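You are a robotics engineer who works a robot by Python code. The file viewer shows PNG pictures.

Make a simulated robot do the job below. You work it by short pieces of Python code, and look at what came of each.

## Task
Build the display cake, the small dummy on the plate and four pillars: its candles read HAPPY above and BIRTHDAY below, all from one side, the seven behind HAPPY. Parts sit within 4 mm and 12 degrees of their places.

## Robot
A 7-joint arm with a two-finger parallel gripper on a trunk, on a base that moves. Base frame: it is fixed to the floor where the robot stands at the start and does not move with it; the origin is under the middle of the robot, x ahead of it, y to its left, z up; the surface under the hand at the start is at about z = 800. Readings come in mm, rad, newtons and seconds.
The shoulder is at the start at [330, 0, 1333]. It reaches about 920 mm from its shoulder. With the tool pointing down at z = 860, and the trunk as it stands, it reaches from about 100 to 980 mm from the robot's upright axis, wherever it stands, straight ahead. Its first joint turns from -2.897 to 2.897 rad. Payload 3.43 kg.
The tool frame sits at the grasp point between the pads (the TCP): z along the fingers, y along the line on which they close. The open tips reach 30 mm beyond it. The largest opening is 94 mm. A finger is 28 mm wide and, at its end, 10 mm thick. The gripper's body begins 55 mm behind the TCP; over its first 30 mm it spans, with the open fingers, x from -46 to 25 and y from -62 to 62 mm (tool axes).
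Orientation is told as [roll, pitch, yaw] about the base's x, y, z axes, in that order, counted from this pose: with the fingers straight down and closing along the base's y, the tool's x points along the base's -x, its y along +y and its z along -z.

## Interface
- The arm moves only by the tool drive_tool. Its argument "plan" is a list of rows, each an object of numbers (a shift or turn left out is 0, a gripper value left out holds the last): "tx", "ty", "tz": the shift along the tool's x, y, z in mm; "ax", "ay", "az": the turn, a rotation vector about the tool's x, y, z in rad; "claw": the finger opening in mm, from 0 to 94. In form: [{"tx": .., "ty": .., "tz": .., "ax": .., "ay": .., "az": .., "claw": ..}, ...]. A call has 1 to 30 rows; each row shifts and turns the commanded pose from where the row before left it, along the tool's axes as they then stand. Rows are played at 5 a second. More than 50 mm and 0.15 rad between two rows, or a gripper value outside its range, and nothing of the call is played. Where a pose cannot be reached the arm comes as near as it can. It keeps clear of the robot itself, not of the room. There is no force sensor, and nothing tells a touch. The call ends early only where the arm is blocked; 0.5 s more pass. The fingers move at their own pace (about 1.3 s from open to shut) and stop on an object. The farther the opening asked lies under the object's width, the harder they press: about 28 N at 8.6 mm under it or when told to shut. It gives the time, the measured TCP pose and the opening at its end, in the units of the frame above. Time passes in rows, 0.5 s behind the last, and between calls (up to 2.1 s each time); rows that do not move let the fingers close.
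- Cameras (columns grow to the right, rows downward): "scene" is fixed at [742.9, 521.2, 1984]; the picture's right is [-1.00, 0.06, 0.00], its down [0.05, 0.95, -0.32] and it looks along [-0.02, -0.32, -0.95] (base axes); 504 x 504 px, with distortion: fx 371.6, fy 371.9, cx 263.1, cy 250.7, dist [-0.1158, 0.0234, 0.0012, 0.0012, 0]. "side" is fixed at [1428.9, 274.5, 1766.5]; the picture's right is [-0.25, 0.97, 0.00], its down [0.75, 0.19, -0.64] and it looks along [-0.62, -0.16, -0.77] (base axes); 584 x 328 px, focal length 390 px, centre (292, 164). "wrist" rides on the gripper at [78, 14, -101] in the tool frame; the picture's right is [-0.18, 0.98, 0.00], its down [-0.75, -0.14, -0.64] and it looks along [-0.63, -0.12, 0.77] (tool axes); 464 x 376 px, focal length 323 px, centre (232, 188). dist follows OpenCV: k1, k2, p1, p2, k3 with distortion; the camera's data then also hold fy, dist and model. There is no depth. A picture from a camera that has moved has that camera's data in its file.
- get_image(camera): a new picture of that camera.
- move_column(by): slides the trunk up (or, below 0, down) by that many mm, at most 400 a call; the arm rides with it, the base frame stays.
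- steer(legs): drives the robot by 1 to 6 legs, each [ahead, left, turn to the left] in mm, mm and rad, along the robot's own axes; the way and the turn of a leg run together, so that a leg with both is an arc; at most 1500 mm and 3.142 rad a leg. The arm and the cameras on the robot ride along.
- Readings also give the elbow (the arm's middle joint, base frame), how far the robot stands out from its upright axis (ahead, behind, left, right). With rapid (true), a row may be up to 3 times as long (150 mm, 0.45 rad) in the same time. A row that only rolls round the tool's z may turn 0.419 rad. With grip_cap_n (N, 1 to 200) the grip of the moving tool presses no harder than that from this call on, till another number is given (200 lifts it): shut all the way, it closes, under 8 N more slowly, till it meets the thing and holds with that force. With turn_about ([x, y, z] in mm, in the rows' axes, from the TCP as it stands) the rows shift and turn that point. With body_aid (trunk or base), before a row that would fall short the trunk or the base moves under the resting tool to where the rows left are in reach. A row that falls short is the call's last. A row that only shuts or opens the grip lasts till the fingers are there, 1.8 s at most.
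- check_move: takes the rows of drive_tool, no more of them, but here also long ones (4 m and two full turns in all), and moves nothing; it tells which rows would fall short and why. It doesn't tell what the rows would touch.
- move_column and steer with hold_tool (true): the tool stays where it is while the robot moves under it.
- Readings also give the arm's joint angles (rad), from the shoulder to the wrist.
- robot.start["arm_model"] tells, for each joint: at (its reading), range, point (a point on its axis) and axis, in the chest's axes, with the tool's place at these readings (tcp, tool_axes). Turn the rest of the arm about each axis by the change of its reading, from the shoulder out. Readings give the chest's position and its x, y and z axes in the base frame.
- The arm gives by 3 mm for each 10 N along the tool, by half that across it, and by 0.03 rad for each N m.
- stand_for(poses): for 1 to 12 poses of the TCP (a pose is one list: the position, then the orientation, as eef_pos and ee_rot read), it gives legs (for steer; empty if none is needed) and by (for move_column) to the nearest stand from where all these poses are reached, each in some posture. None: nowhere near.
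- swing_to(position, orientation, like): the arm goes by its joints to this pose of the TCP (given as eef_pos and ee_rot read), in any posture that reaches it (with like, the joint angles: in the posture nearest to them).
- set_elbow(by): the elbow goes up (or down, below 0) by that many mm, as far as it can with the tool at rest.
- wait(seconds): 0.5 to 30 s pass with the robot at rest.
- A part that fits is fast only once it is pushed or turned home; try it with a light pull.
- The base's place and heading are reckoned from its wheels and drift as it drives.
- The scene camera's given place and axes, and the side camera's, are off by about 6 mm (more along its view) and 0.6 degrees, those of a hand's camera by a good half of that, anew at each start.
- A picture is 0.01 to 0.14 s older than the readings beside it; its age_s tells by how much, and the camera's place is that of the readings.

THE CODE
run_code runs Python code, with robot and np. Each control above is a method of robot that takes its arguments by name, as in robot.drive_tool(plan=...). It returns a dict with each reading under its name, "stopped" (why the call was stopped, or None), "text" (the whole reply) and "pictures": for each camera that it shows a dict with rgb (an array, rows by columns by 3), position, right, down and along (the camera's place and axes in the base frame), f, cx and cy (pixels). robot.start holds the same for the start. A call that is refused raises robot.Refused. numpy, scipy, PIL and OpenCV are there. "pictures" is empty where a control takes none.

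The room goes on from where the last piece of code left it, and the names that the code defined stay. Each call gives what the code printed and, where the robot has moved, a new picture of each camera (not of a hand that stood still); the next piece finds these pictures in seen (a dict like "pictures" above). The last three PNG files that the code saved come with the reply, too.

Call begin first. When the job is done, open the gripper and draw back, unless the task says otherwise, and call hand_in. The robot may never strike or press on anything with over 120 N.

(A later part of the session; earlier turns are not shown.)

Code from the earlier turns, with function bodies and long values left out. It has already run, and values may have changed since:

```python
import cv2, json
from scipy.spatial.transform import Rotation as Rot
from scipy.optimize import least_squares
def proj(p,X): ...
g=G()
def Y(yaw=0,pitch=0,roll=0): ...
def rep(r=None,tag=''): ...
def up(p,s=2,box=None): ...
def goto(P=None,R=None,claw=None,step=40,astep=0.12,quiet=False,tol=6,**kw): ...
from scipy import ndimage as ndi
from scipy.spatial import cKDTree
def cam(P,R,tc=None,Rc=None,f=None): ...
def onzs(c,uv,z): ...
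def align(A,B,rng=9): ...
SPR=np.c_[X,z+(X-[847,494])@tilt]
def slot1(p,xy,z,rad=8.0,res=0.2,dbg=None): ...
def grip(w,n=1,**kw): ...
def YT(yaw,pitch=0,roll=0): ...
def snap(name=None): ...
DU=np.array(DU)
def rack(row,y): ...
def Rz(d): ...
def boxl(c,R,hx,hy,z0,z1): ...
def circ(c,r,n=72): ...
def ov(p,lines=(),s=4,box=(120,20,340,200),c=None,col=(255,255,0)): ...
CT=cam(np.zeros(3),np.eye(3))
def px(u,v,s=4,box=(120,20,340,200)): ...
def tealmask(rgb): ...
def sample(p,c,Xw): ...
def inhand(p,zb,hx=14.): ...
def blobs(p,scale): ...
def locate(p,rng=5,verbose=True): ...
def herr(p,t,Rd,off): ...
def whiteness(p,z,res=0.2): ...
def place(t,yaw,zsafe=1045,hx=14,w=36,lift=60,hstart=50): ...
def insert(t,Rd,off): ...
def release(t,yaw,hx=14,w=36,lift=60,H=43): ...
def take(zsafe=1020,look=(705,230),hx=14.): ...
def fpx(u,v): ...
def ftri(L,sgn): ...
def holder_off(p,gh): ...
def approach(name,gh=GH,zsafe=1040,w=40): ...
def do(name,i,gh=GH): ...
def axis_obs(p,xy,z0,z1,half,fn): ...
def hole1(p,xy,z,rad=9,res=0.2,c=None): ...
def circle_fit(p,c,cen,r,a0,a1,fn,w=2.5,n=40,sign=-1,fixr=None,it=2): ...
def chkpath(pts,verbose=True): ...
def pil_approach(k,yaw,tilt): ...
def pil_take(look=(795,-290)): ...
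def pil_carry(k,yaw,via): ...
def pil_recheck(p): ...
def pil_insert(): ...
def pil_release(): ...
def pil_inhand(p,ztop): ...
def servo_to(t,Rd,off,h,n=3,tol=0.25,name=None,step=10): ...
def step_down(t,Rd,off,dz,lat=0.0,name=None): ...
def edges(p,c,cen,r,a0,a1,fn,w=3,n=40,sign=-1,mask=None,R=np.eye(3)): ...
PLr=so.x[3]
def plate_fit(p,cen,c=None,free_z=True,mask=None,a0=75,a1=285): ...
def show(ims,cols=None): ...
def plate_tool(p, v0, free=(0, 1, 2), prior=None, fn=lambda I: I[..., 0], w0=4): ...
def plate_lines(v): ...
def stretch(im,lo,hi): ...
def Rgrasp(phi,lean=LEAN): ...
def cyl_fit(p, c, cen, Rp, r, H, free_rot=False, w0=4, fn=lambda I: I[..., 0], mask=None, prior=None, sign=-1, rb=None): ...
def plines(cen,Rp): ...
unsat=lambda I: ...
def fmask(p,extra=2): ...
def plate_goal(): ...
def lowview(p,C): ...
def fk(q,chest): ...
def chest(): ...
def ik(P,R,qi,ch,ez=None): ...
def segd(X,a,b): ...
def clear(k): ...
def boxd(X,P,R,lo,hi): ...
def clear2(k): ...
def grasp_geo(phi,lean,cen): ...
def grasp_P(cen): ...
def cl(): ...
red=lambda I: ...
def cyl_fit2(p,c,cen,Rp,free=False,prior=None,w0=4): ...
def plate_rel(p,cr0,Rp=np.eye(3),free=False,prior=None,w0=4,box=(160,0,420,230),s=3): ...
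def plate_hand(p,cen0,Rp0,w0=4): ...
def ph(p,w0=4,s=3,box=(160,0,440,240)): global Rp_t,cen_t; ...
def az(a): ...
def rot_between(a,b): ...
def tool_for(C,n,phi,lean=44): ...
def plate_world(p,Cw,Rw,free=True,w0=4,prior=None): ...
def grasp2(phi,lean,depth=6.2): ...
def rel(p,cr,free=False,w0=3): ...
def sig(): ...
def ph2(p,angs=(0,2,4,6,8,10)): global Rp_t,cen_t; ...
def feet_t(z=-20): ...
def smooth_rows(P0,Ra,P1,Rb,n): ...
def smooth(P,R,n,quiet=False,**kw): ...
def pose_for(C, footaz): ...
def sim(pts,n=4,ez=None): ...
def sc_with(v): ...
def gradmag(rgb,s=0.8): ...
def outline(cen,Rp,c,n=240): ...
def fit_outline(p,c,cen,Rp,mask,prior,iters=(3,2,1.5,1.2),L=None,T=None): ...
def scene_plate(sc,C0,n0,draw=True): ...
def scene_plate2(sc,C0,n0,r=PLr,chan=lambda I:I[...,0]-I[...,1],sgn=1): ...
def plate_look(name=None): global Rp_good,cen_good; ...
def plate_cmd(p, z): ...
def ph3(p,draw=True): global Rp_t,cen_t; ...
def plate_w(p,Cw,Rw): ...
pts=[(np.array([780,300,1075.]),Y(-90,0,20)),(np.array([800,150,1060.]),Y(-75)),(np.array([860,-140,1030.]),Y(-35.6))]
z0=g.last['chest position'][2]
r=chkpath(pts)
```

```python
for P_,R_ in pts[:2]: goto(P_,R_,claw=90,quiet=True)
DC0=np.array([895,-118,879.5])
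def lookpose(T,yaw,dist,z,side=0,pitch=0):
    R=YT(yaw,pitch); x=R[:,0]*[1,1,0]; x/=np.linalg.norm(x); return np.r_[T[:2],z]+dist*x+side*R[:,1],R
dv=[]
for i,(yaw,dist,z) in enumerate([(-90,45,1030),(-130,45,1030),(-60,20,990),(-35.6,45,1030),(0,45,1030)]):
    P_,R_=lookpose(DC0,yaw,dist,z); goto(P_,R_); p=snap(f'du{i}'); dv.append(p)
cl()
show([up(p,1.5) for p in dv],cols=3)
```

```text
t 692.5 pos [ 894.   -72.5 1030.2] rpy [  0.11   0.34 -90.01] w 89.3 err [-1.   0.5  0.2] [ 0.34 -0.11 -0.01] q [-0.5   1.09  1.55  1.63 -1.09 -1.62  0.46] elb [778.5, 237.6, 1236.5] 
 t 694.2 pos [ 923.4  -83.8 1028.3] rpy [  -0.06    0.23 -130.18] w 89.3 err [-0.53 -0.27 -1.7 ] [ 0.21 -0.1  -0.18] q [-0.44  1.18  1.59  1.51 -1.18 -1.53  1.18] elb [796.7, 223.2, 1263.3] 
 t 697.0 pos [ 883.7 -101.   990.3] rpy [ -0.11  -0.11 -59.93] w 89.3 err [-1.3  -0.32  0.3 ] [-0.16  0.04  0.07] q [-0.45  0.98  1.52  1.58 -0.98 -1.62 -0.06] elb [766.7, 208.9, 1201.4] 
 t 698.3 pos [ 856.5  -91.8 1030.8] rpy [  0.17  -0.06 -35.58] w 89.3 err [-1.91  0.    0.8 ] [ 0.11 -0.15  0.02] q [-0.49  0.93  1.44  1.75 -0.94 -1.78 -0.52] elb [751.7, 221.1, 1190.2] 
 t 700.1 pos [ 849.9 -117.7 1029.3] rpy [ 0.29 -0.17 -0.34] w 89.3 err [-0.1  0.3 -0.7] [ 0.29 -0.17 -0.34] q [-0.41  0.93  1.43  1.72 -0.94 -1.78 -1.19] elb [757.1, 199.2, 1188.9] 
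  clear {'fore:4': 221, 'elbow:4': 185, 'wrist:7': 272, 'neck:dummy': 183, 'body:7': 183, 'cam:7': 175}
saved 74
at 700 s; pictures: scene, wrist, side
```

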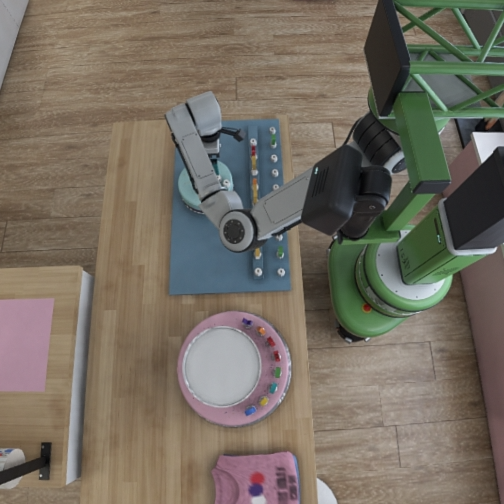

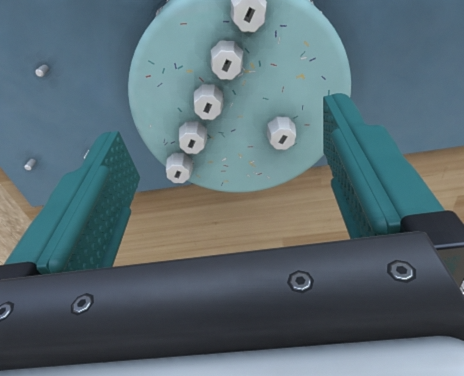

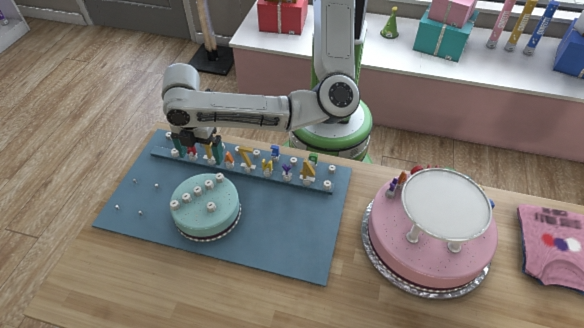

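View /workdir/runs/start0/v74.png

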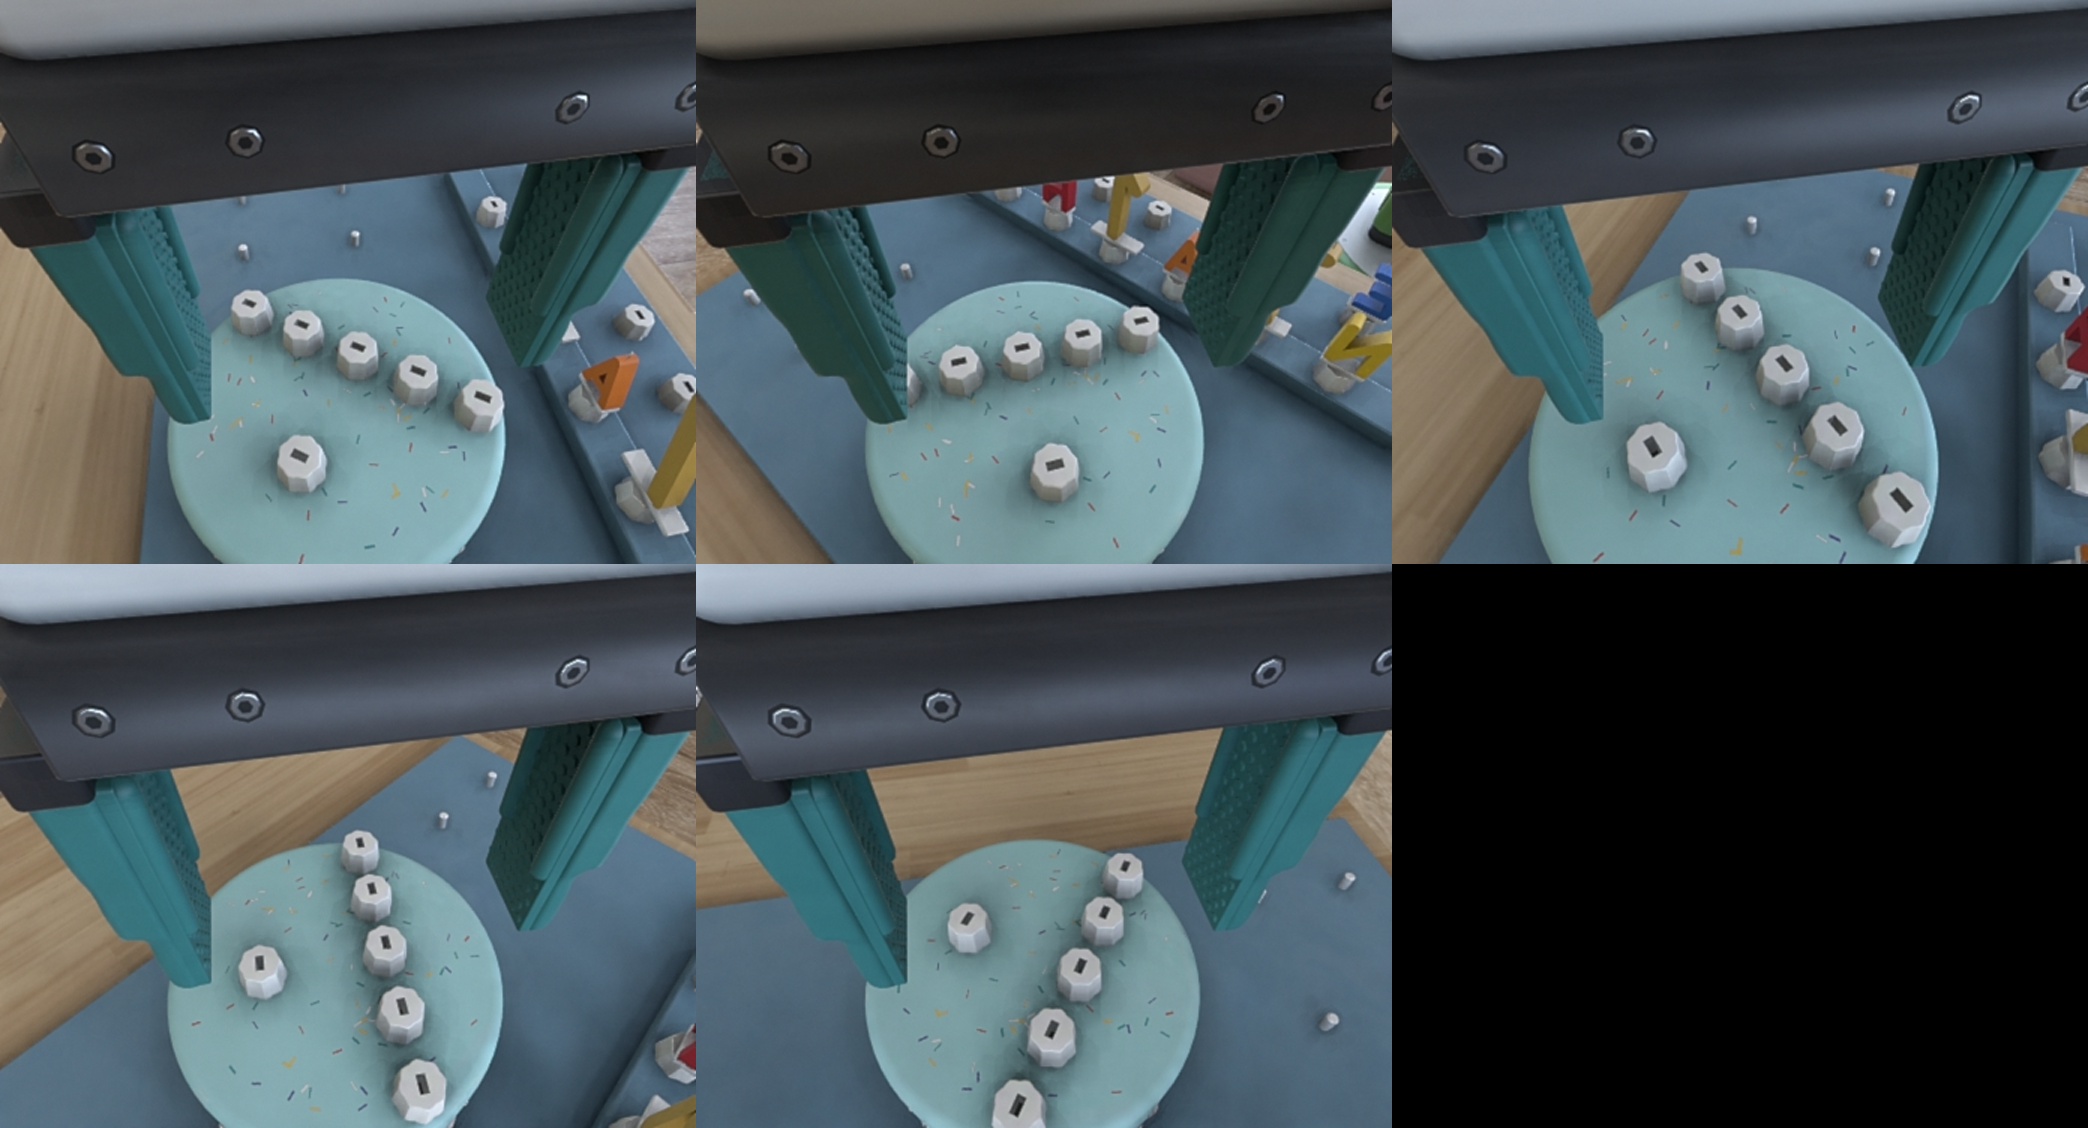

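```python
print(np.array(DU)); 
g.surf='teal'
DUa=np.array([np.r_[d[:2],896.4] for d in DU])
for p in dv: p['gm']=fmask(p)
obs=[]  # (view, kind, idx, uv)
for vi,p in enumerate(dv):
    for k in range(6):
        s=slot1(p,DUa[k,:2],896.4)
        if s is not None and 20<s['A']<60: obs.append((vi,k,proj(p['c'],np.r_[s['xy'],896.4])[0])); 
    print(vi,[ (o[1],onzs(p['c'],o[2][None],896.4)[0,:2].round(1).tolist()) for o in obs if o[0]==vi])
B=[blobs(p,max(1,230/(p['c']['position'][2]-880))) for p in dv]; print([len(b) for b in B])
Wb=[onzs(p['c'],b,879.8) for p,b in zip(dv,B)]
for i in range(5): print(align(Wb[i],Wb[0],4))
```

```text
[[ 940.18 -179.24  896.51]
 [ 910.82 -158.24  896.46]
 [ 881.38 -137.21  896.46]
 [ 852.12 -116.27  896.32]
 [ 822.81  -95.29  896.25]
 [ 921.08  -81.84  896.41]]
0 [(0, [939.2, -181.2]), (1, [909.9, -160.2]), (2, [880.5, -139.2]), (3, [851.2, -118.2]), (4, [821.9, -97.2]), (5, [920.2, -83.8])]
1 [(1, [911.0, -159.6]), (2, [881.9, -138.8]), (3, [852.7, -118.0]), (4, [823.5, -97.0]), (5, [921.3, -83.7])]
2 [(0, [938.8, -180.9]), (1, [909.6, -159.9]), (2, [880.4, -139.0]), (3, [851.2, -118.1]), (4, [821.9, -97.2]), (5, [919.8, -83.9])]
3 [(0, [937.9, -180.5]), (1, [908.7, -159.5]), (2, [879.6, -138.5]), (3, [850.4, -117.5]), (4, [821.3, -96.6]), (5, [919.2, -83.4])]
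4 [(0, [940.0, -180.8]), (1, [910.7, -159.8]), (2, [881.4, -138.7]), (3, [852.1, -117.8]), (4, [822.9, -96.8]), (5, [921.0, -83.5])]
[33, 37, 30, 34, 29]
(array([0., 0.]), np.int64(33))
(array([-1.31, -0.18]), np.int64(32))
(array([ 0.21, -0.03]), np.int64(26))
(array([ 0.99, -0.48]), np.int64(31))
(array([-0.74, -0.27]), np.int64(27))
at 700 s; pictures: none, as the robot has not moved
```

```python
sh=[np.r_[align(Wb[i],Wb[0],4)[0],0] for i in range(5)]
allp=np.vstack([w+s for w,s in zip(Wb,sh)]); vi_=np.concatenate([[i]*len(b) for i,b in enumerate(B)]); uv_=np.vstack(B)
from scipy.cluster.hierarchy import fcluster,linkage
lab=fcluster(linkage(allp[:,:2],'complete'),1.3,'distance'); keep=[l for l in set(lab) if len(set(vi_[lab==l]))>=2 and len(set(vi_[lab==l]))==(lab==l).sum()]
M0=np.array([allp[lab==l].mean(0) for l in keep]); idx={l:i for i,l in enumerate(keep)}; sel=[j for j in range(len(lab)) if lab[j] in idx]; print(len(keep),len(sel))
def layout(sp,b,s): return np.array([[0,(k-2)*sp,0] for k in range(5)]+[[b,s,0]],float)
def unpack(x):
    cs=[cam(p['Pe']+x[6*i:6*i+3],Rot.from_rotvec(x[6*i+3:6*i+6]).as_matrix()@p['Re']) for i,p in enumerate(dv)]
    o=x[30:33]; yaw=x[33]; H=o+layout(*x[34:37])@Rz(yaw).T; S=np.c_[x[38:].reshape(-1,2),np.full(len(M0),x[37])]
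    return cs,H,S
def fun(x):
    cs,H,S=unpack(x); r=[(proj(cs[v],H[k])[0]-u)/0.15 for v,k,u in obs]
    for v in range(5):
        js=[j for j in sel if vi_[j]==v]; r.append(((proj(cs[v],S[[idx[lab[j]] for j in js]])-uv_[js])/0.15).ravel())
    return np.r_[np.concatenate(r),(x[:30].reshape(5,6)/[.8,.8,.8,.002,.002,.002]).ravel()]
x0=np.r_[np.zeros(30),880.8,-138.8,896.4,54.4,36,68,0,879.8,M0[:,:2].ravel()]
so=least_squares(fun,x0,loss='soft_l1',x_scale='jac'); x=so.x; cs,H,S=unpack(x); print(x[30:38],np.median(abs(so.fun))*.15); print(x[:30].reshape(5,6)*[1,1,1,57.3,57.3,57.3])
DO=x[30:33].copy(); DYAW=x[33]; DH=layout(*x[34:37]); DS=(S-DO)@Rz(DYAW)
for p,c in zip(dv,cs): p['c']=c
teal=lambda I:I[...,1]-0.5*(I[...,0]+I[...,2])+0.2*I[...,1]
for zc in (879.5,876,873):
    out=[]
    for p in dv:
        e=edges(p,p['c'],np.r_[DO[:2]+24*az(DYAW)[:2],zc],90,0,358,teal,w=4,n=180,mask=p['gm']); E=(onzs(p['c'],e,zc)-DO)@Rz(DYAW)
        s=least_squares(lambda v:np.hypot(*(E[:,:2]-v[:2]).T)-v[2],[24,0,90],loss='cauchy',f_scale=.2); out.append(np.r_[s.x,np.median(abs(s.fun))])
    print(zc,np.round(out,2).tolist())
```

```text
37 160
[ 880.76 -139.15  895.7    54.36   36.07   68.09    0.03  878.84] 0.03708940841862329
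[[ 0.12  0.03 -0.65  0.01 -0.05 -0.02]
 [-0.41  0.2   0.62 -0.01  0.02 -0.03]
 [ 0.3   0.3   0.07  0.02 -0.   -0.03]
 [ 0.55 -0.2   0.21 -0.02 -0.09  0.13]
 [-0.62 -0.34 -0.26  0.02  0.07 -0.02]]
879.5 [[28.65, 1.23, 91.02, 0.44], [28.9, -0.44, 91.16, 0.34], [28.01, 1.43, 90.58, 0.27], [28.21, 2.46, 91.41, 0.21], [26.68, 1.93, 91.1, 0.28]]
876 [[26.84, 0.72, 91.18, 0.52], [27.84, 0.29, 92.05, 0.28], [26.19, 0.27, 90.75, 0.48], [28.19, 0.98, 92.74, 0.27], [26.8, 0.8, 91.98, 0.43]]
873 [[25.41, 0.23, 92.06, 0.6], [26.28, 0.43, 92.99, 0.33], [26.23, -0.55, 92.81, 0.32], [25.73, -1.14, 91.72, 0.44], [25.55, -2.06, 90.84, 0.56]]
at 700 s; pictures: none, as the robot has not moved
```

```python
def sil_pts(p,c,cen,r,w=3,n=180):
    Gm=gradmag(p['rgb']); an=np.radians(np.arange(n)*360/n); L=np.c_[np.cos(an),np.sin(an),0*an]
    uv=proj(c,cen+r*L); nn=proj(c,cen+(r+.1)*L)-uv; t=proj(c,cen+r*np.c_[np.cos(an+.001),np.sin(an+.001),0*an])-uv; t/=np.linalg.norm(t,axis=1)[:,None]; n2=np.c_[t[:,1],-t[:,0]]; nn=n2*np.sign((n2*nn).sum(1))[:,None]
    ok=(uv.min(1)>5)&(uv[:,0]<458)&(uv[:,1]<370); ok[ok]&=p['gm'][uv[ok,1].astype(int),uv[ok,0].astype(int)]>0
    uv,nn=uv[ok],nn[ok]; s=np.arange(-w,w+.01,.05); X=uv[:,None]+nn[:,None]*s[None,:,None]
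    d=-(ndi.map_coordinates(Gm[...,1,0],[X[...,1],X[...,0]],order=3)*nn[:,None,0]+ndi.map_coordinates(Gm[...,1,1],[X[...,1],X[...,0]],order=3)*nn[:,None,1])
    j=d.argmax(1); good=(j>0)&(j<len(s)-1)&(d.max(1)>6); return X[np.arange(len(j)),j][good]
def torus_res(c,uv,cen,Rm,rho):
    # distance of each ray from the ring (radius Rm at height cen[2]) minus the tube radius
    d=np.outer((uv[:,0]-c['cx'])/c['f'],c['right'])+np.outer((uv[:,1]-c['cy'])/c['f'],c['down'])+c['along']; d/=np.linalg.norm(d,axis=1)[:,None]
    X=onzs(c,uv,cen[2])
    for it in range(6):
        u=(X-cen)*[1,1,0]; u/=np.linalg.norm(u,axis=1)[:,None]; Q=cen+Rm*u; X=c['position']+d*((Q-c['position'])*d).sum(1)[:,None]
    return np.linalg.norm(X-Q,axis=1)*np.sign(((X-Q)*u).sum(1))-rho
v=np.array([26.,0,90,6]); top=x[37]-0.3
for it,w in enumerate((5,2.5,2)):
    cen=np.r_[(DO+Rz(DYAW)@np.r_[v[:2],0])[:2],top-v[3]*0.7]
    E=[sil_pts(p,p['c'],cen,v[2]+0.3,w) for p in dv]
    def f(v): 
        cen=np.r_[(DO+Rz(DYAW)@np.r_[v[:2],0])[:2],top-v[3]]
        return np.concatenate([torus_res(p['c'],e,cen,v[2]-v[3],v[3]) for p,e in zip(dv,E)])
    s=least_squares(f,v,loss='cauchy',f_scale=.2); v=s.x; print(v,np.median(abs(s.fun)),len(s.fun))
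DCEN=v.copy()
ims=[]
for p,e in zip(dv[::2],E[::2]):
    im=up(p,2,(80,0,400,230)).copy()
    for u in e: cv2.circle(im,tuple(((np.array([400-.5,230-.5])-u)*2).astype(int).tolist()),1,(255,0,0),-1)
    ims.append(im)
show(ims)
```

```text
[27.86  0.25 93.4   6.41] 0.061322564755633024 447
[27.93  0.2  93.54  6.66] 0.06568605592224053 554
[27.93  0.2  93.54  6.66] 0.06651045590132298 552
saved 75
at 700 s; pictures: v75.png
```

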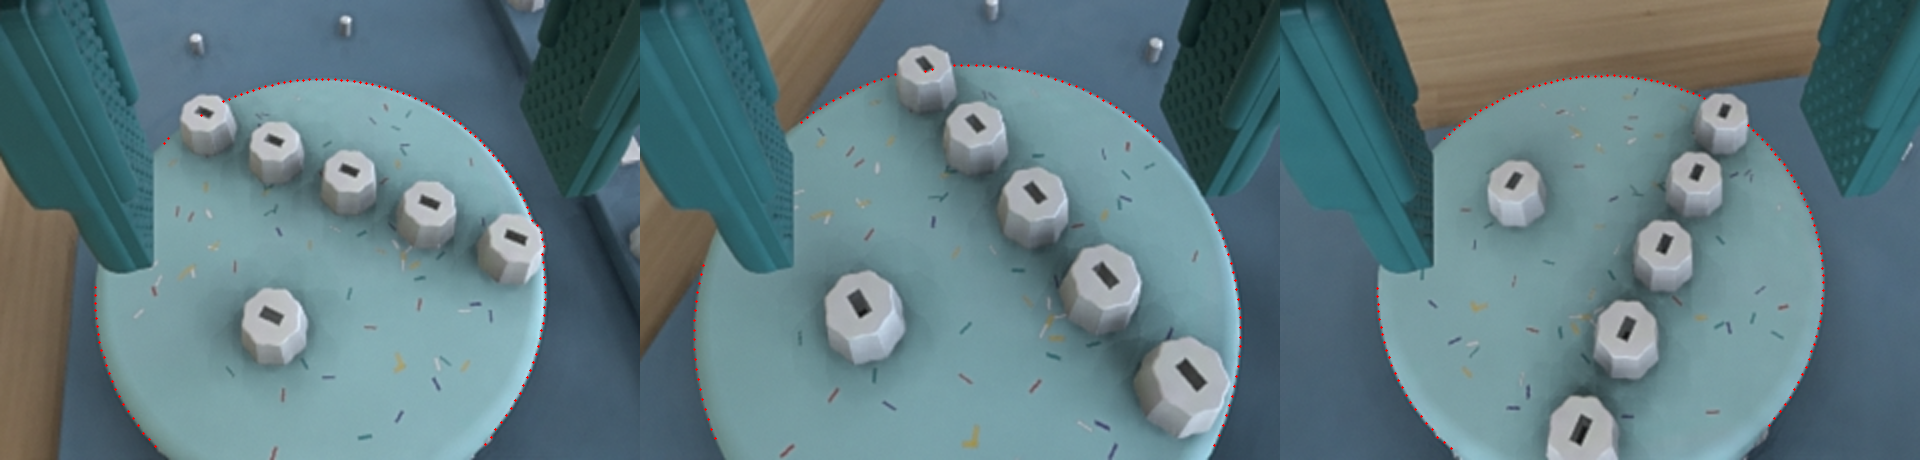

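```python
ims=[]
for p in (dv[2],dv[3],dv[0]):
    for z in (895.7,878.7):
        n=400; res=0.125; ii,jj=np.mgrid[:n,:n]; Xl=np.stack([(n/2-ii)*res,(n/2-jj)*res,0*ii],-1); Xw=np.r_[DO[:2],z]+Xl@Rz(DYAW).T
        uv=proj(p['c'],Xw.reshape(-1,3)).reshape(n,n,2).astype(np.float32); im=cv2.remap(p['rgb'],uv[...,0],uv[...,1],cv2.INTER_CUBIC)
        for r in (10,12,14): cv2.circle(im,(n//2,n//2),int(r/res),(255,255,0),1)
        ims.append(im)
show(ims,cols=6)
```

```text
saved 76
at 700 s; pictures: none, as the robot has not moved
```

View /workdir/runs/start0/v76.png

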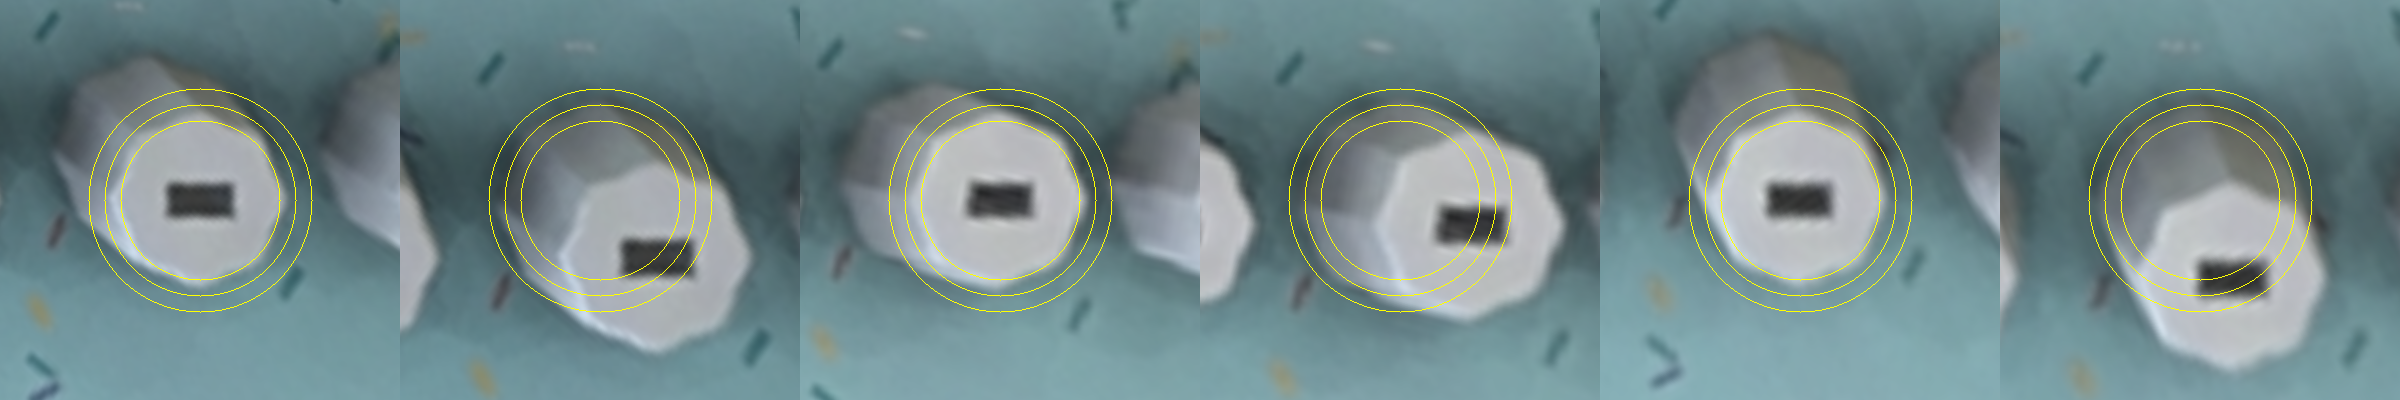

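```python
DSW=S.copy(); g.map=DSW; g.surf='teal'
DCL=np.array([27.95,0.1,-17.2])    # dummy top centre in its own frame (origin: middle slot top)
def dum_rel(p,o,Rd,sp=3.,sr=0.05,rng=4,verbose=True):
    # pose of the dummy in the tool frame, from its sprinkles
    cd=dict(CT); 
    def cam_d(o,Rd):
        c=dict(CT)
        for k in('right','down','along'): c[k]=Rd.T@CT[k]
        c['position']=Rd.T@(CT['position']-o); return c
    c=cam_d(o,Rd); z=DS[0,2]; uv=blobs(p,max(1,230/(c['position'][2]-z))); shf,n=align(onzs(c,uv,z),DS,rng)
    o0=o.copy(); x=np.r_[-Rd@np.r_[shf,0],0,0,0]
    up_=lambda x:(o0+x[:3],Rot.from_rotvec(x[3:]).as_matrix()@Rd)
    for thr in (2,1.2,0.7,0.6):
        d,k=cKDTree(DS[:,:2]).query(onzs(cam_d(*up_(x)),uv,z)[:,:2]); ok=d<thr
        s=least_squares(lambda x:np.r_[(proj(cam_d(*up_(x)),DS[k[ok]])-uv[ok]).ravel()/0.2,x[:3]/sp,x[3:]/sr],x,loss='soft_l1',x_scale=[1,1,1,.01,.01,.01]); x=s.x
    o,Rd=up_(x); sd=np.sqrt(np.diag(np.linalg.inv(s.jac.T@s.jac)))
    if verbose: print('  dummy in hand',o,'rot',np.degrees(Rot.from_matrix(Rd@RD0.T).as_rotvec()),'n',ok.sum(),'/',len(uv),'px',round(np.median(abs(s.fun[:-6]))*.2,2),'sd',sd[:3],np.degrees(sd[3:]))
    return o,Rd
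Rdg=Y(-90+DYAW); RD0=Rdg.T@Rz(DYAW); print(RD0)
goto(DO+[0,0,90],Rdg,claw=42); cl(); g.p=snap(); locate(g.p)
GD=14.2   # TCP height above the holder's top
off=np.array([0,0,GD]); servo_to(DO,Rdg,off,28,n=3,tol=0.4); cl()
show([ov(g.p,[circ(DO,11,16)],s=3,box=(120,20,340,200))])
```

```text
[[ 0.  1.  0.]
 [ 1. -0.  0.]
 [ 0.  0. -1.]]
 t 701.8 pos [ 879.  -140.1  985.7] rpy [  0.11   0.34 -35.92] w 41.9 err [-1.76 -0.95  0.  ] [ 0.29  0.21 -0.29] q [-0.33  0.99  1.51  1.5  -0.99 -1.59 -0.53] elb [776.4, 175.1, 1206.8] 
  clear {'fore:4': 229, 'elbow:4': 198, 'wrist:dummy': 239, 'neck:dummy': 139, 'body:dummy': 144, 'cam:7': 147}
  loc n 21 / 24 P [ 879.86 -139.88  985.46] true-cmd [-0.9  -0.74 -0.23] drot [ 0.25  0.19 -0.23] sd [0.16 0.18 0.12] px 0.05
  h 28 base-t [ 0.36  0.36 27.98] rot [ 0.28  0.16 -0.11] n 19 true-cmd [-0.55 -0.39 -0.25]
  clear {'fore:dummy': 193, 'elbow:4': 173, 'wrist:dummy': 191, 'neck:dummy': 91, 'body:dummy': 96, 'cam:7': 107}
saved 77
at 703 s; pictures: scene, wrist, side, v77.png
```

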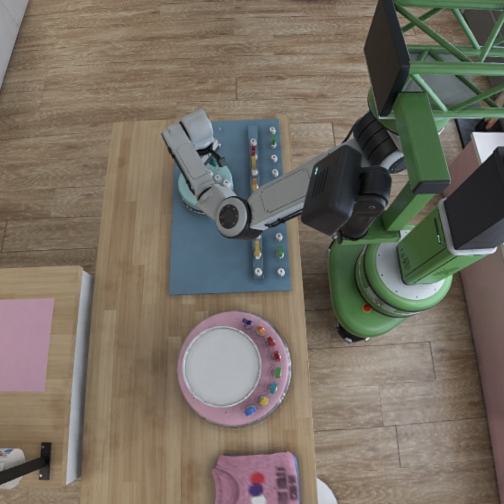

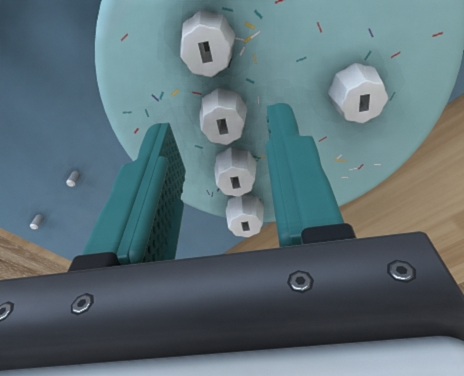

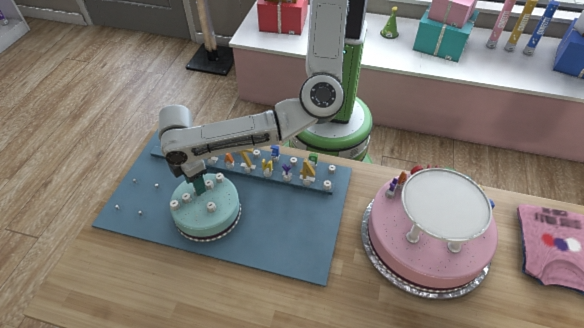

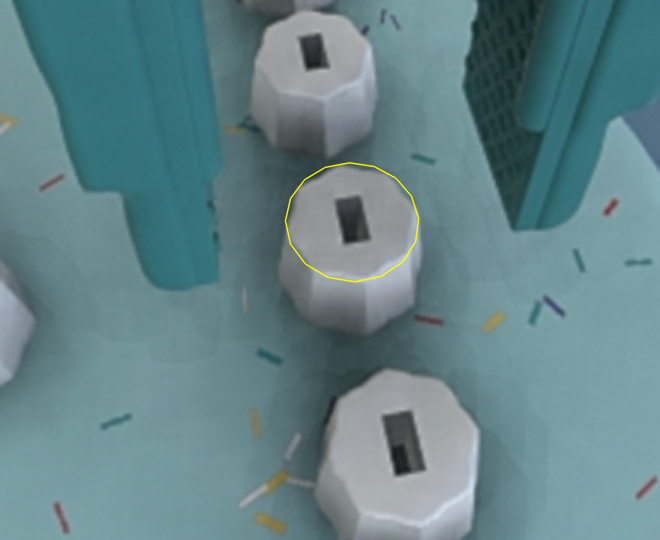

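```python
servo_to(DO,Rdg,off,5,n=1); servo_to(DO,Rdg,off,0,n=2,tol=0.5,step=2.5)
p=g.p; do_,dR_=dum_rel(p,p['Rl'].T@(DO-p['Pl']),p['Rl'].T@Rz(DYAW)); i0=up(p)
grip(0,1); grip(0,2); rep(); p=snap('dg'); do_,dR_=dum_rel(p,do_,dR_); i1=up(p); Pdg=g.P.copy()
goto(g.P+[0,0,8],step=2); p=snap('dl'); do_,dR_=dum_rel(p,do_,dR_); i2=up(p)
show([i1,i2])
```

```text
h 5 base-t [-0.06 -0.51  4.66] rot [ 0.31  0.25 -0.16] n 16 true-cmd [-0.59 -0.91 -0.59]
  h 0 base-t [-0.01  0.27  0.19] rot [-0.16 -0.21 -0.14] n 15 true-cmd [-0.67 -0.58 -0.4 ]
  dummy in hand [-0.15 -0.17 14.36] rot [ 0.08  0.21 -0.12] n 15 / 17 px 0.06 sd [0.04 0.05 0.09] [0.08 0.08 0.03]
grip 0 -> 17.9 [] None
grip 0 -> 17.8 [] None
 t 706.3 pos [ 879.8 -138.   910.9] rpy [ -0.29  -0.29 -35.87] w 17.8 err [-1.57  0.26  0.42] [-0.18  0.11 -0.34] q [-0.32  0.9   1.56  1.36 -0.91 -1.45 -0.46] elb [758.5, 163.8, 1179.8] 
  dummy in hand [-0.05  0.07 14.93] rot [-0.03  0.27 -0.12] n 22 / 26 px 0.08 sd [0.04 0.05 0.07] [0.08 0.08 0.03]
 t 707.6 pos [ 880.5 -138.5  917.1] rpy [ -0.11  -0.34 -35.81] w 17.8 err [-0.87 -0.24 -1.38] [-0.08 -0.04 -0.28] q [-0.32  0.91  1.55  1.38 -0.92 -1.46 -0.46] elb [760.7, 169.8, 1179.0] 
  dummy in hand [-0.04  0.09 14.93] rot [ 0.02  0.24 -0.08] n 22 / 25 px 0.07 sd [0.04 0.05 0.07] [0.08 0.08 0.03]
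saved 78
at 708 s; pictures: scene, wrist, side, v78.png
```

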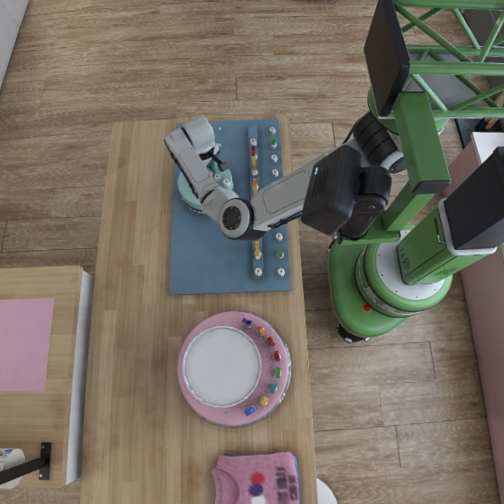

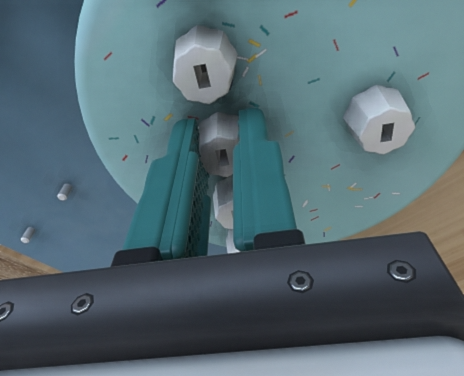

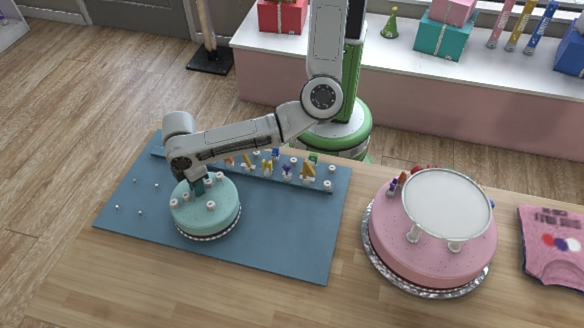

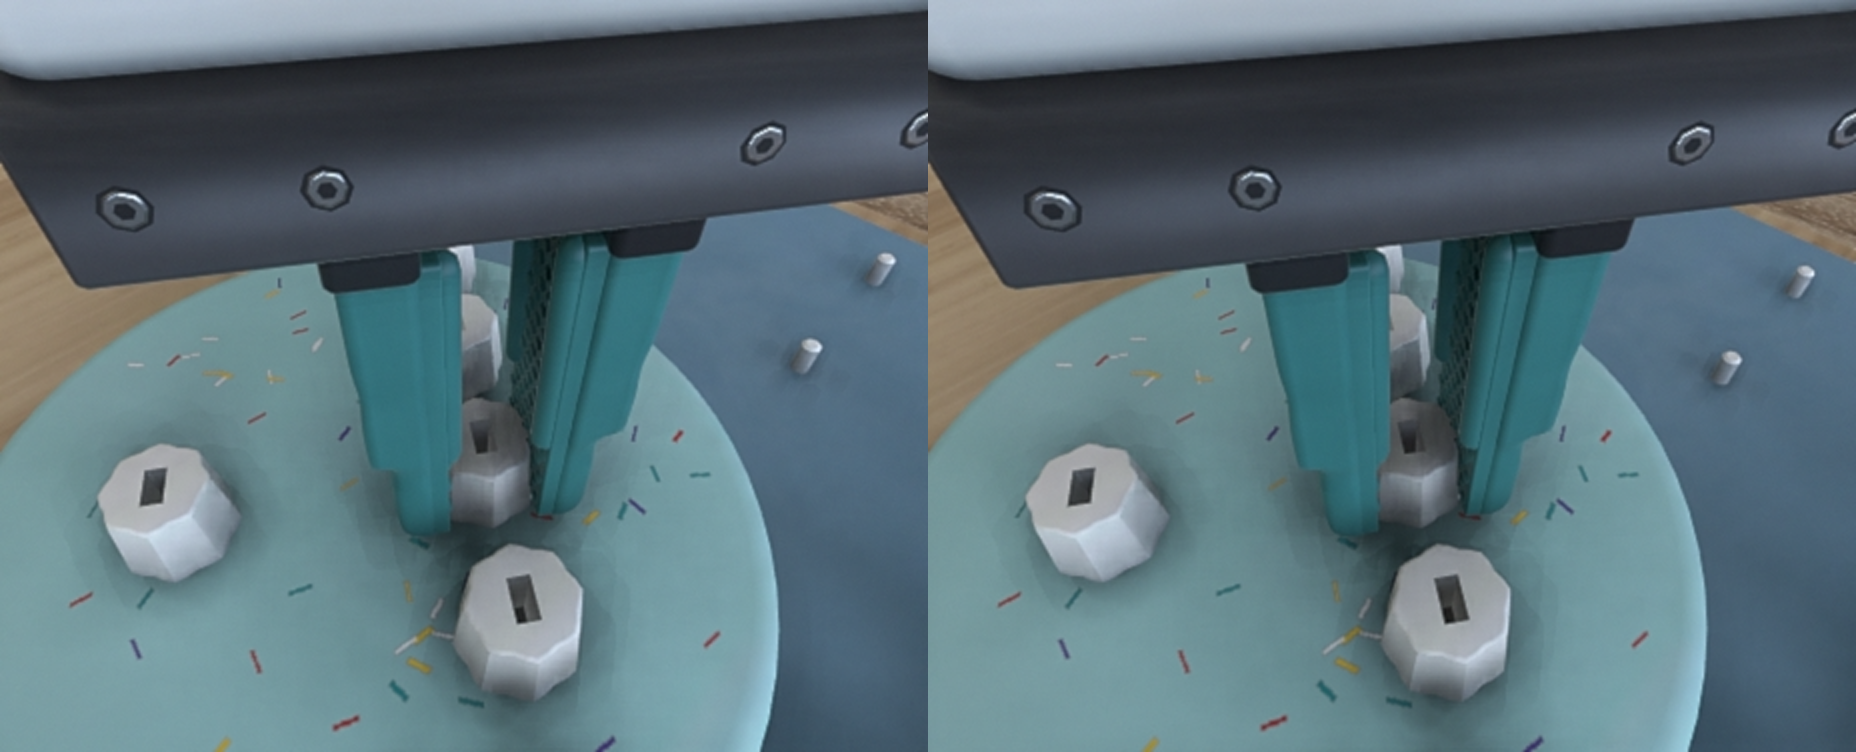

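```python
def dum_pose(Cb,yaw):
    # tool pose that puts the dummy level, with its bottom centre at Cb and reading yaw
    R=Rz(yaw)@dR_.T; return np.array(Cb,float)-R@(do_+dR_@(DCL+[0,0,-70.5])),R
Cb0=g.P+g.R@(do_+dR_@(DCL+[0,0,-70.5])); print(Cb0)
smooth(*dum_pose(Cb0+[0,25,6],DYAW-15),4); smooth(*dum_pose(Cb0+[15,60,14],DYAW-30),4); smooth(*dum_pose(Cb0+[0,40,4],DYAW-30),2)
p=snap(); do_,dR_=dum_rel(p,do_,dR_); g.last=robot.wait(seconds=6); p=snap(); do_,dR_=dum_rel(p,do_,dR_); cl()
Wd1=dum_pose([915,-60,1035],0); Wd2=dum_pose([900,250,1035],-0.57); Wd3=dum_pose([838.7,495.5,1035],-0.57); Wd4=dum_pose([838.7,495.5,1001.5],-0.57)
r=chkpath([Wd1,Wd2,Wd3,Wd4]); sim([Wd1,Wd2,Wd3,Wd4],n=2)
```

```text
[ 897.57 -115.59  815.81]
 t 708.7 pos [ 874.2 -108.2  925. ] rpy [  0.    -0.23 -50.65] w 17.8 err [-1.69  0.17  0.56] [-0.    0.03  0.06] q [-0.41  0.95  1.64  1.46 -0.96 -1.45 -0.23] elb [761.3, 195.0, 1189.3] 
 t 710.0 pos [886.4 -67.7 933.2] rpy [ -0.29  -0.11 -65.78] w 17.8 err [-0.63 -0.55  0.76] [-0.01  0.33 -0.06] q [-0.52  1.01  1.7   1.5  -1.01 -1.42  0.08] elb [760.7, 232.4, 1206.3] 
 t 710.9 pos [871.4 -86.  922.3] rpy [ -0.29  -0.06 -65.55] w 17.8 err [-0.63  1.15 -0.14] [0.04 0.36 0.17] q [-0.47  0.99  1.72  1.5  -1.   -1.41  0.02] elb [762.5, 218.9, 1200.6] 
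  dummy in hand [-0.04  0.09 14.94] rot [ 0.05  0.25 -0.06] n 23 / 26 px 0.07 sd [0.04 0.04 0.06] [0.08 0.08 0.03]
  dummy in hand [-0.04  0.08 14.94] rot [ 0.07  0.24 -0.05] n 23 / 25 px 0.08 sd [0.04 0.05 0.06] [0.08 0.08 0.03]
  clear {'fore:dummy': 177, 'elbow:4': 172, 'wrist:dummy': 177, 'neck:dummy': 81, 'body:dummy': 81, 'cam:dummy': 117}
7 every row is in reach
[-0.51  1.16  1.64  1.68 -1.16 -1.55  0.17] 0.0 [ 784.  243. 1256.] [ 879.  -73. 1235.] {'fore:plate': 275, 'elbow:plate': 213, 'wrist:7': 278, 'neck:dummy': 188, 'body:7': 178, 'cam:dummy': 219}
[-0.53  1.32  1.51  1.76 -1.34 -1.67  0.35] 0.0 [ 800.  259. 1317.] [ 887.  -59. 1343.] {'fore:plate': 329, 'elbow:plate': 259, 'wrist:7': 381, 'neck:dummy': 294, 'body:7': 280, 'cam:7': 322}
[-0.94  1.34  1.56  1.91 -1.36 -1.66  0.62] 0.0 [ 712.  380. 1321.] [ 879.   96. 1343.] {'fore:plate': 270, 'elbow:plate': 240, 'wrist:plate': 377, 'neck:4': 292, 'body:4': 274, 'cam:plate': 283}
[-1.29  1.37  1.57  1.85 -1.38 -1.62  1.02] 0.0 [ 607.  449. 1332.] [ 872.  251. 1343.] {'fore:plate': 270, 'elbow:plate': 245, 'wrist:plate': 294, 'neck:plate': 223, 'body:plate': 219, 'cam:plate': 208}
[-1.52  1.39  1.58  1.74 -1.4  -1.59  1.36] 0.0 [ 526.  473. 1341.] [ 841.  374. 1343.] {'fore:plate': 277, 'elbow:plate': 264, 'wrist:plate': 280, 'neck:plate': 181, 'body:plate': 184, 'cam:plate': 204}
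[-1.64  1.42  1.57  1.5  -1.42 -1.57  1.72] 0.0 [ 481.  478. 1350.] [ 810.  497. 1343.] {'fore:plate': 280, 'elbow:plate': 291, 'wrist:plate': 279, 'neck:plate': 181, 'body:plate': 185, 'cam:plate': 204}
[-1.64  1.39  1.58  1.49 -1.4  -1.54  1.73] 0.0 [ 481.  477. 1341.] [ 810.  497. 1326.] {'fore:plate': 264, 'elbow:plate': 280, 'wrist:plate': 263, 'neck:plate': 164, 'body:plate': 168, 'cam:plate': 187}
[-1.64  1.37  1.6   1.48 -1.38 -1.52  1.73] 0.0 [ 482.  475. 1332.] [ 810.  497. 1309.] {'fore:plate': 247, 'elbow:plate': 269, 'wrist:plate': 246, 'neck:plate': 147, 'body:plate': 151, 'cam:plate': 171}
at 717 s; pictures: scene, wrist, side
```

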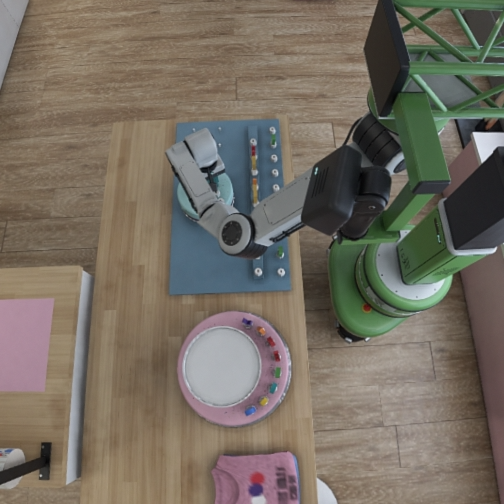

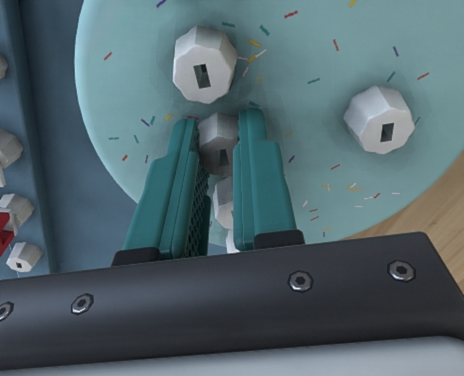

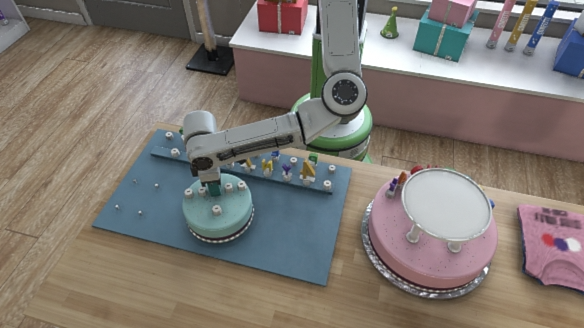

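```python
smooth(*dum_pose([915,-60,1035],5),14); p=snap(); do_,dR_=dum_rel(p,do_,dR_)
smooth(*dum_pose([930,250,1035],-0.57),14); cl()
smooth(*dum_pose([935,495.5,1030],-0.57),12); cl(); p=snap('dover0'); do_,dR_=dum_rel(p,do_,dR_)
g.surf='pink'; g.map=SPR
try: locate(p)
except Exception as e: print('loc fail',e)
show([up(p)])
```

```text
t 720.1 pos [ 885.8  -63.2 1137.3] rpy [  0.11  -0.06 -85.03] w 17.8 err [-1.26 -0.76 -0.34] [ 0.18 -0.03  0.02] q [-0.52  1.31  1.5   1.77 -1.33 -1.68  0.26] elb [805.1, 258.0, 1312.7] 
  dummy in hand [-0.04  0.08 14.91] rot [ 0.05  0.26 -0.06] n 22 / 25 px 0.05 sd [0.04 0.05 0.06] [0.08 0.08 0.03]
 t 723.3 pos [ 901.1  250.6 1136.8] rpy [  0.23  -0.23 -90.76] w 17.8 err [-0.86  0.32 -0.81] [ 0.03 -0.18 -0.12] q [-1.22  1.36  1.55  1.75 -1.37 -1.62  1.06] elb [630.1, 441.7, 1333.5] 
  clear {'fore:plate': 267, 'elbow:plate': 242, 'wrist:plate': 296, 'neck:plate': 225, 'body:plate': 218, 'cam:plate': 209}
 t 726.2 pos [ 906.4  496.7 1132.8] rpy [  0.23  -0.23 -90.76] w 17.8 err [-0.56  0.92  0.19] [ 0.03 -0.18 -0.12] q [-1.38  1.41  1.52  1.2  -1.41 -1.55  1.77] elb [576.3, 464.0, 1349.5] 
  clear {'fore:plate': 275, 'elbow:plate': 259, 'wrist:plate': 275, 'neck:plate': 176, 'body:plate': 180, 'cam:plate': 200}
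  dummy in hand [-0.03  0.07 14.93] rot [ 0.07  0.24 -0.05] n 22 / 26 px 0.07 sd [0.04 0.05 0.06] [0.09 0.08 0.04]
loc fail attempt to get argmax of an empty sequence
saved 79
at 726 s; pictures: scene, wrist, side, v79.png
```

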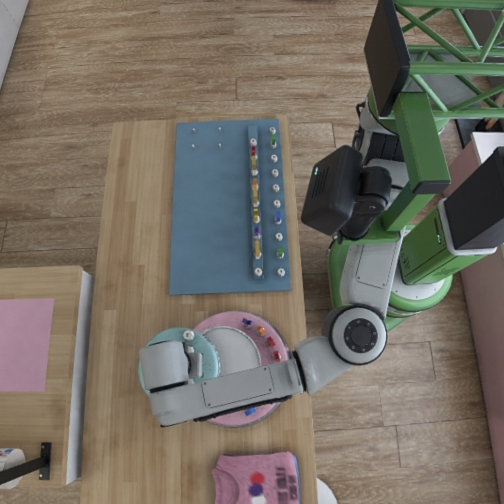

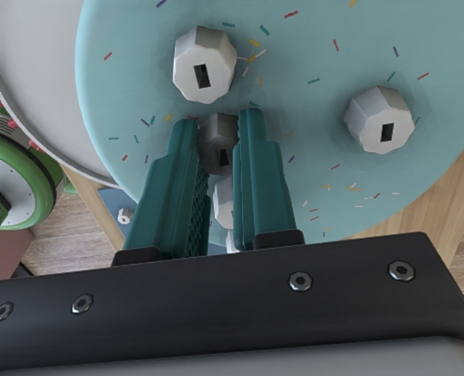

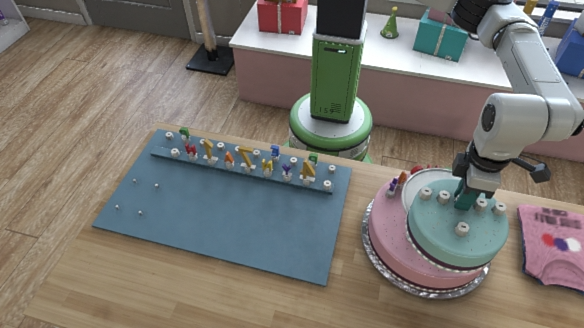

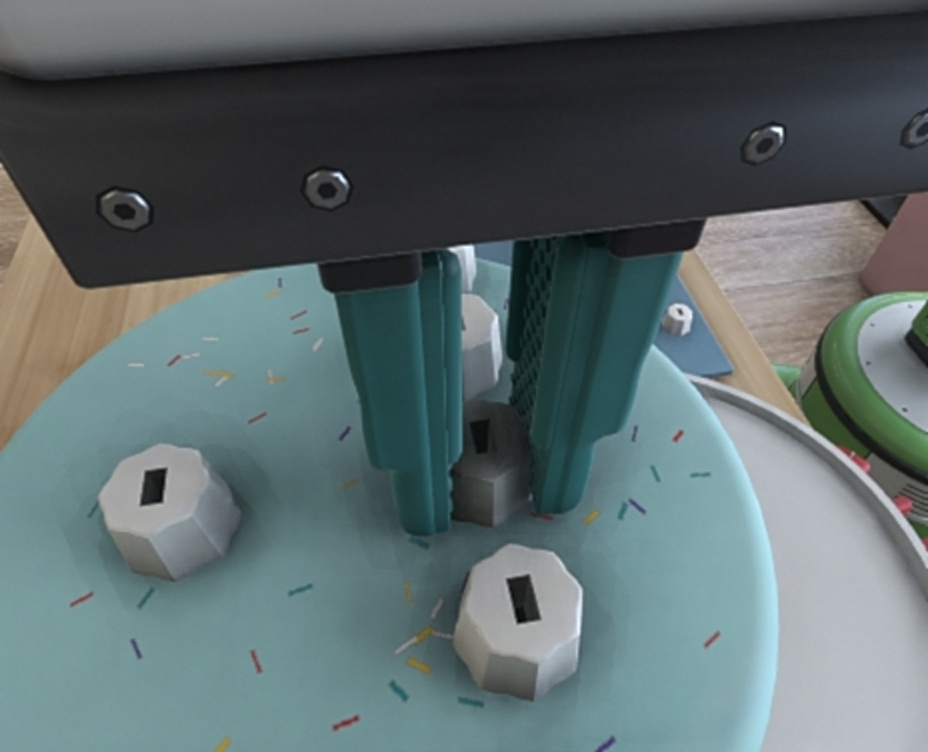

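```python
def dmask(p):
    # pixels not covered by fingers or by the held dummy
    m=fmask(p).copy(); pts=np.vstack([circ(DCL+[0,0,dz],r,90) for dz,r in ((0,90),(-5,96),(-70,99))]); uv=proj(CT,do_+pts@dR_.T)
    cv2.fillConvexPoly(m,cv2.convexHull(np.round(uv).astype(np.int32)),0); return m
def rim_fit(p,C0,m,iters=(5,2,1.2)):
    a=np.radians(np.arange(0,360,1.)); L=np.c_[PLr*np.cos(a),PLr*np.sin(a),0*a]; T=np.c_[-np.sin(a),np.cos(a),0*a]
    Gm=gradmag(p['rgb']); c=p['c']; C=np.array(C0,float)
    for w in iters:
        rows=[]
        for r,sg in ((PLr,0),(98.,0)):
            Lq=L*r/PLr; uv=proj(c,C+Lq); t=proj(c,C+Lq+.1*T)-uv; t/=np.linalg.norm(t,axis=1)[:,None]; nn=np.c_[t[:,1],-t[:,0]]
            ok=(uv.min(1)>4)&(uv[:,0]<459)&(uv[:,1]<371); ok[ok]&=m[uv[ok,1].astype(int),uv[ok,0].astype(int)]>0
            rows.append((Lq[ok],uv[ok],nn[ok]))
        Lq,uv,nn=[np.vstack(z) for z in zip(*rows)]
        def score(d):
            u=proj(c,C+np.r_[d,0]+Lq); gx=ndi.map_coordinates(Gm[...,1,0],[u[:,1],u[:,0]],order=1); gy=ndi.map_coordinates(Gm[...,1,1],[u[:,1],u[:,0]],order=1)
            return np.minimum(np.abs(gx*nn[:,0]+gy*nn[:,1]),25).mean()
        gr=np.linspace(-w,w,21); sc_=np.array([[score([dx,dy]) for dy in gr] for dx in gr]); i,j=np.unravel_index(sc_.argmax(),sc_.shape); C=C+[gr[i],gr[j],0]
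    an=np.degrees(np.arctan2(Lq[:,1],Lq[:,0]))%360; print('  rim centre',C,'score',sc_.max().round(1),'arc',an.min().round(),an.max().round())
    return C
PC=np.array([838.7,495.4,1007.4])
C1=rim_fit(p,PC,dmask(p)); show([ov(p,[circ(C1,PLr,144),circ(C1,98,144)],s=5,box=(0,40,140,220)),ov(p,[circ(PC,PLr,144),circ(PC,98,144)],s=5,box=(0,40,140,220))])
```

```text
rim centre [ 838.7  495.2 1007.4] score 23.8 arc 175.0 239.0
saved 80
at 726 s; pictures: v80.png
```

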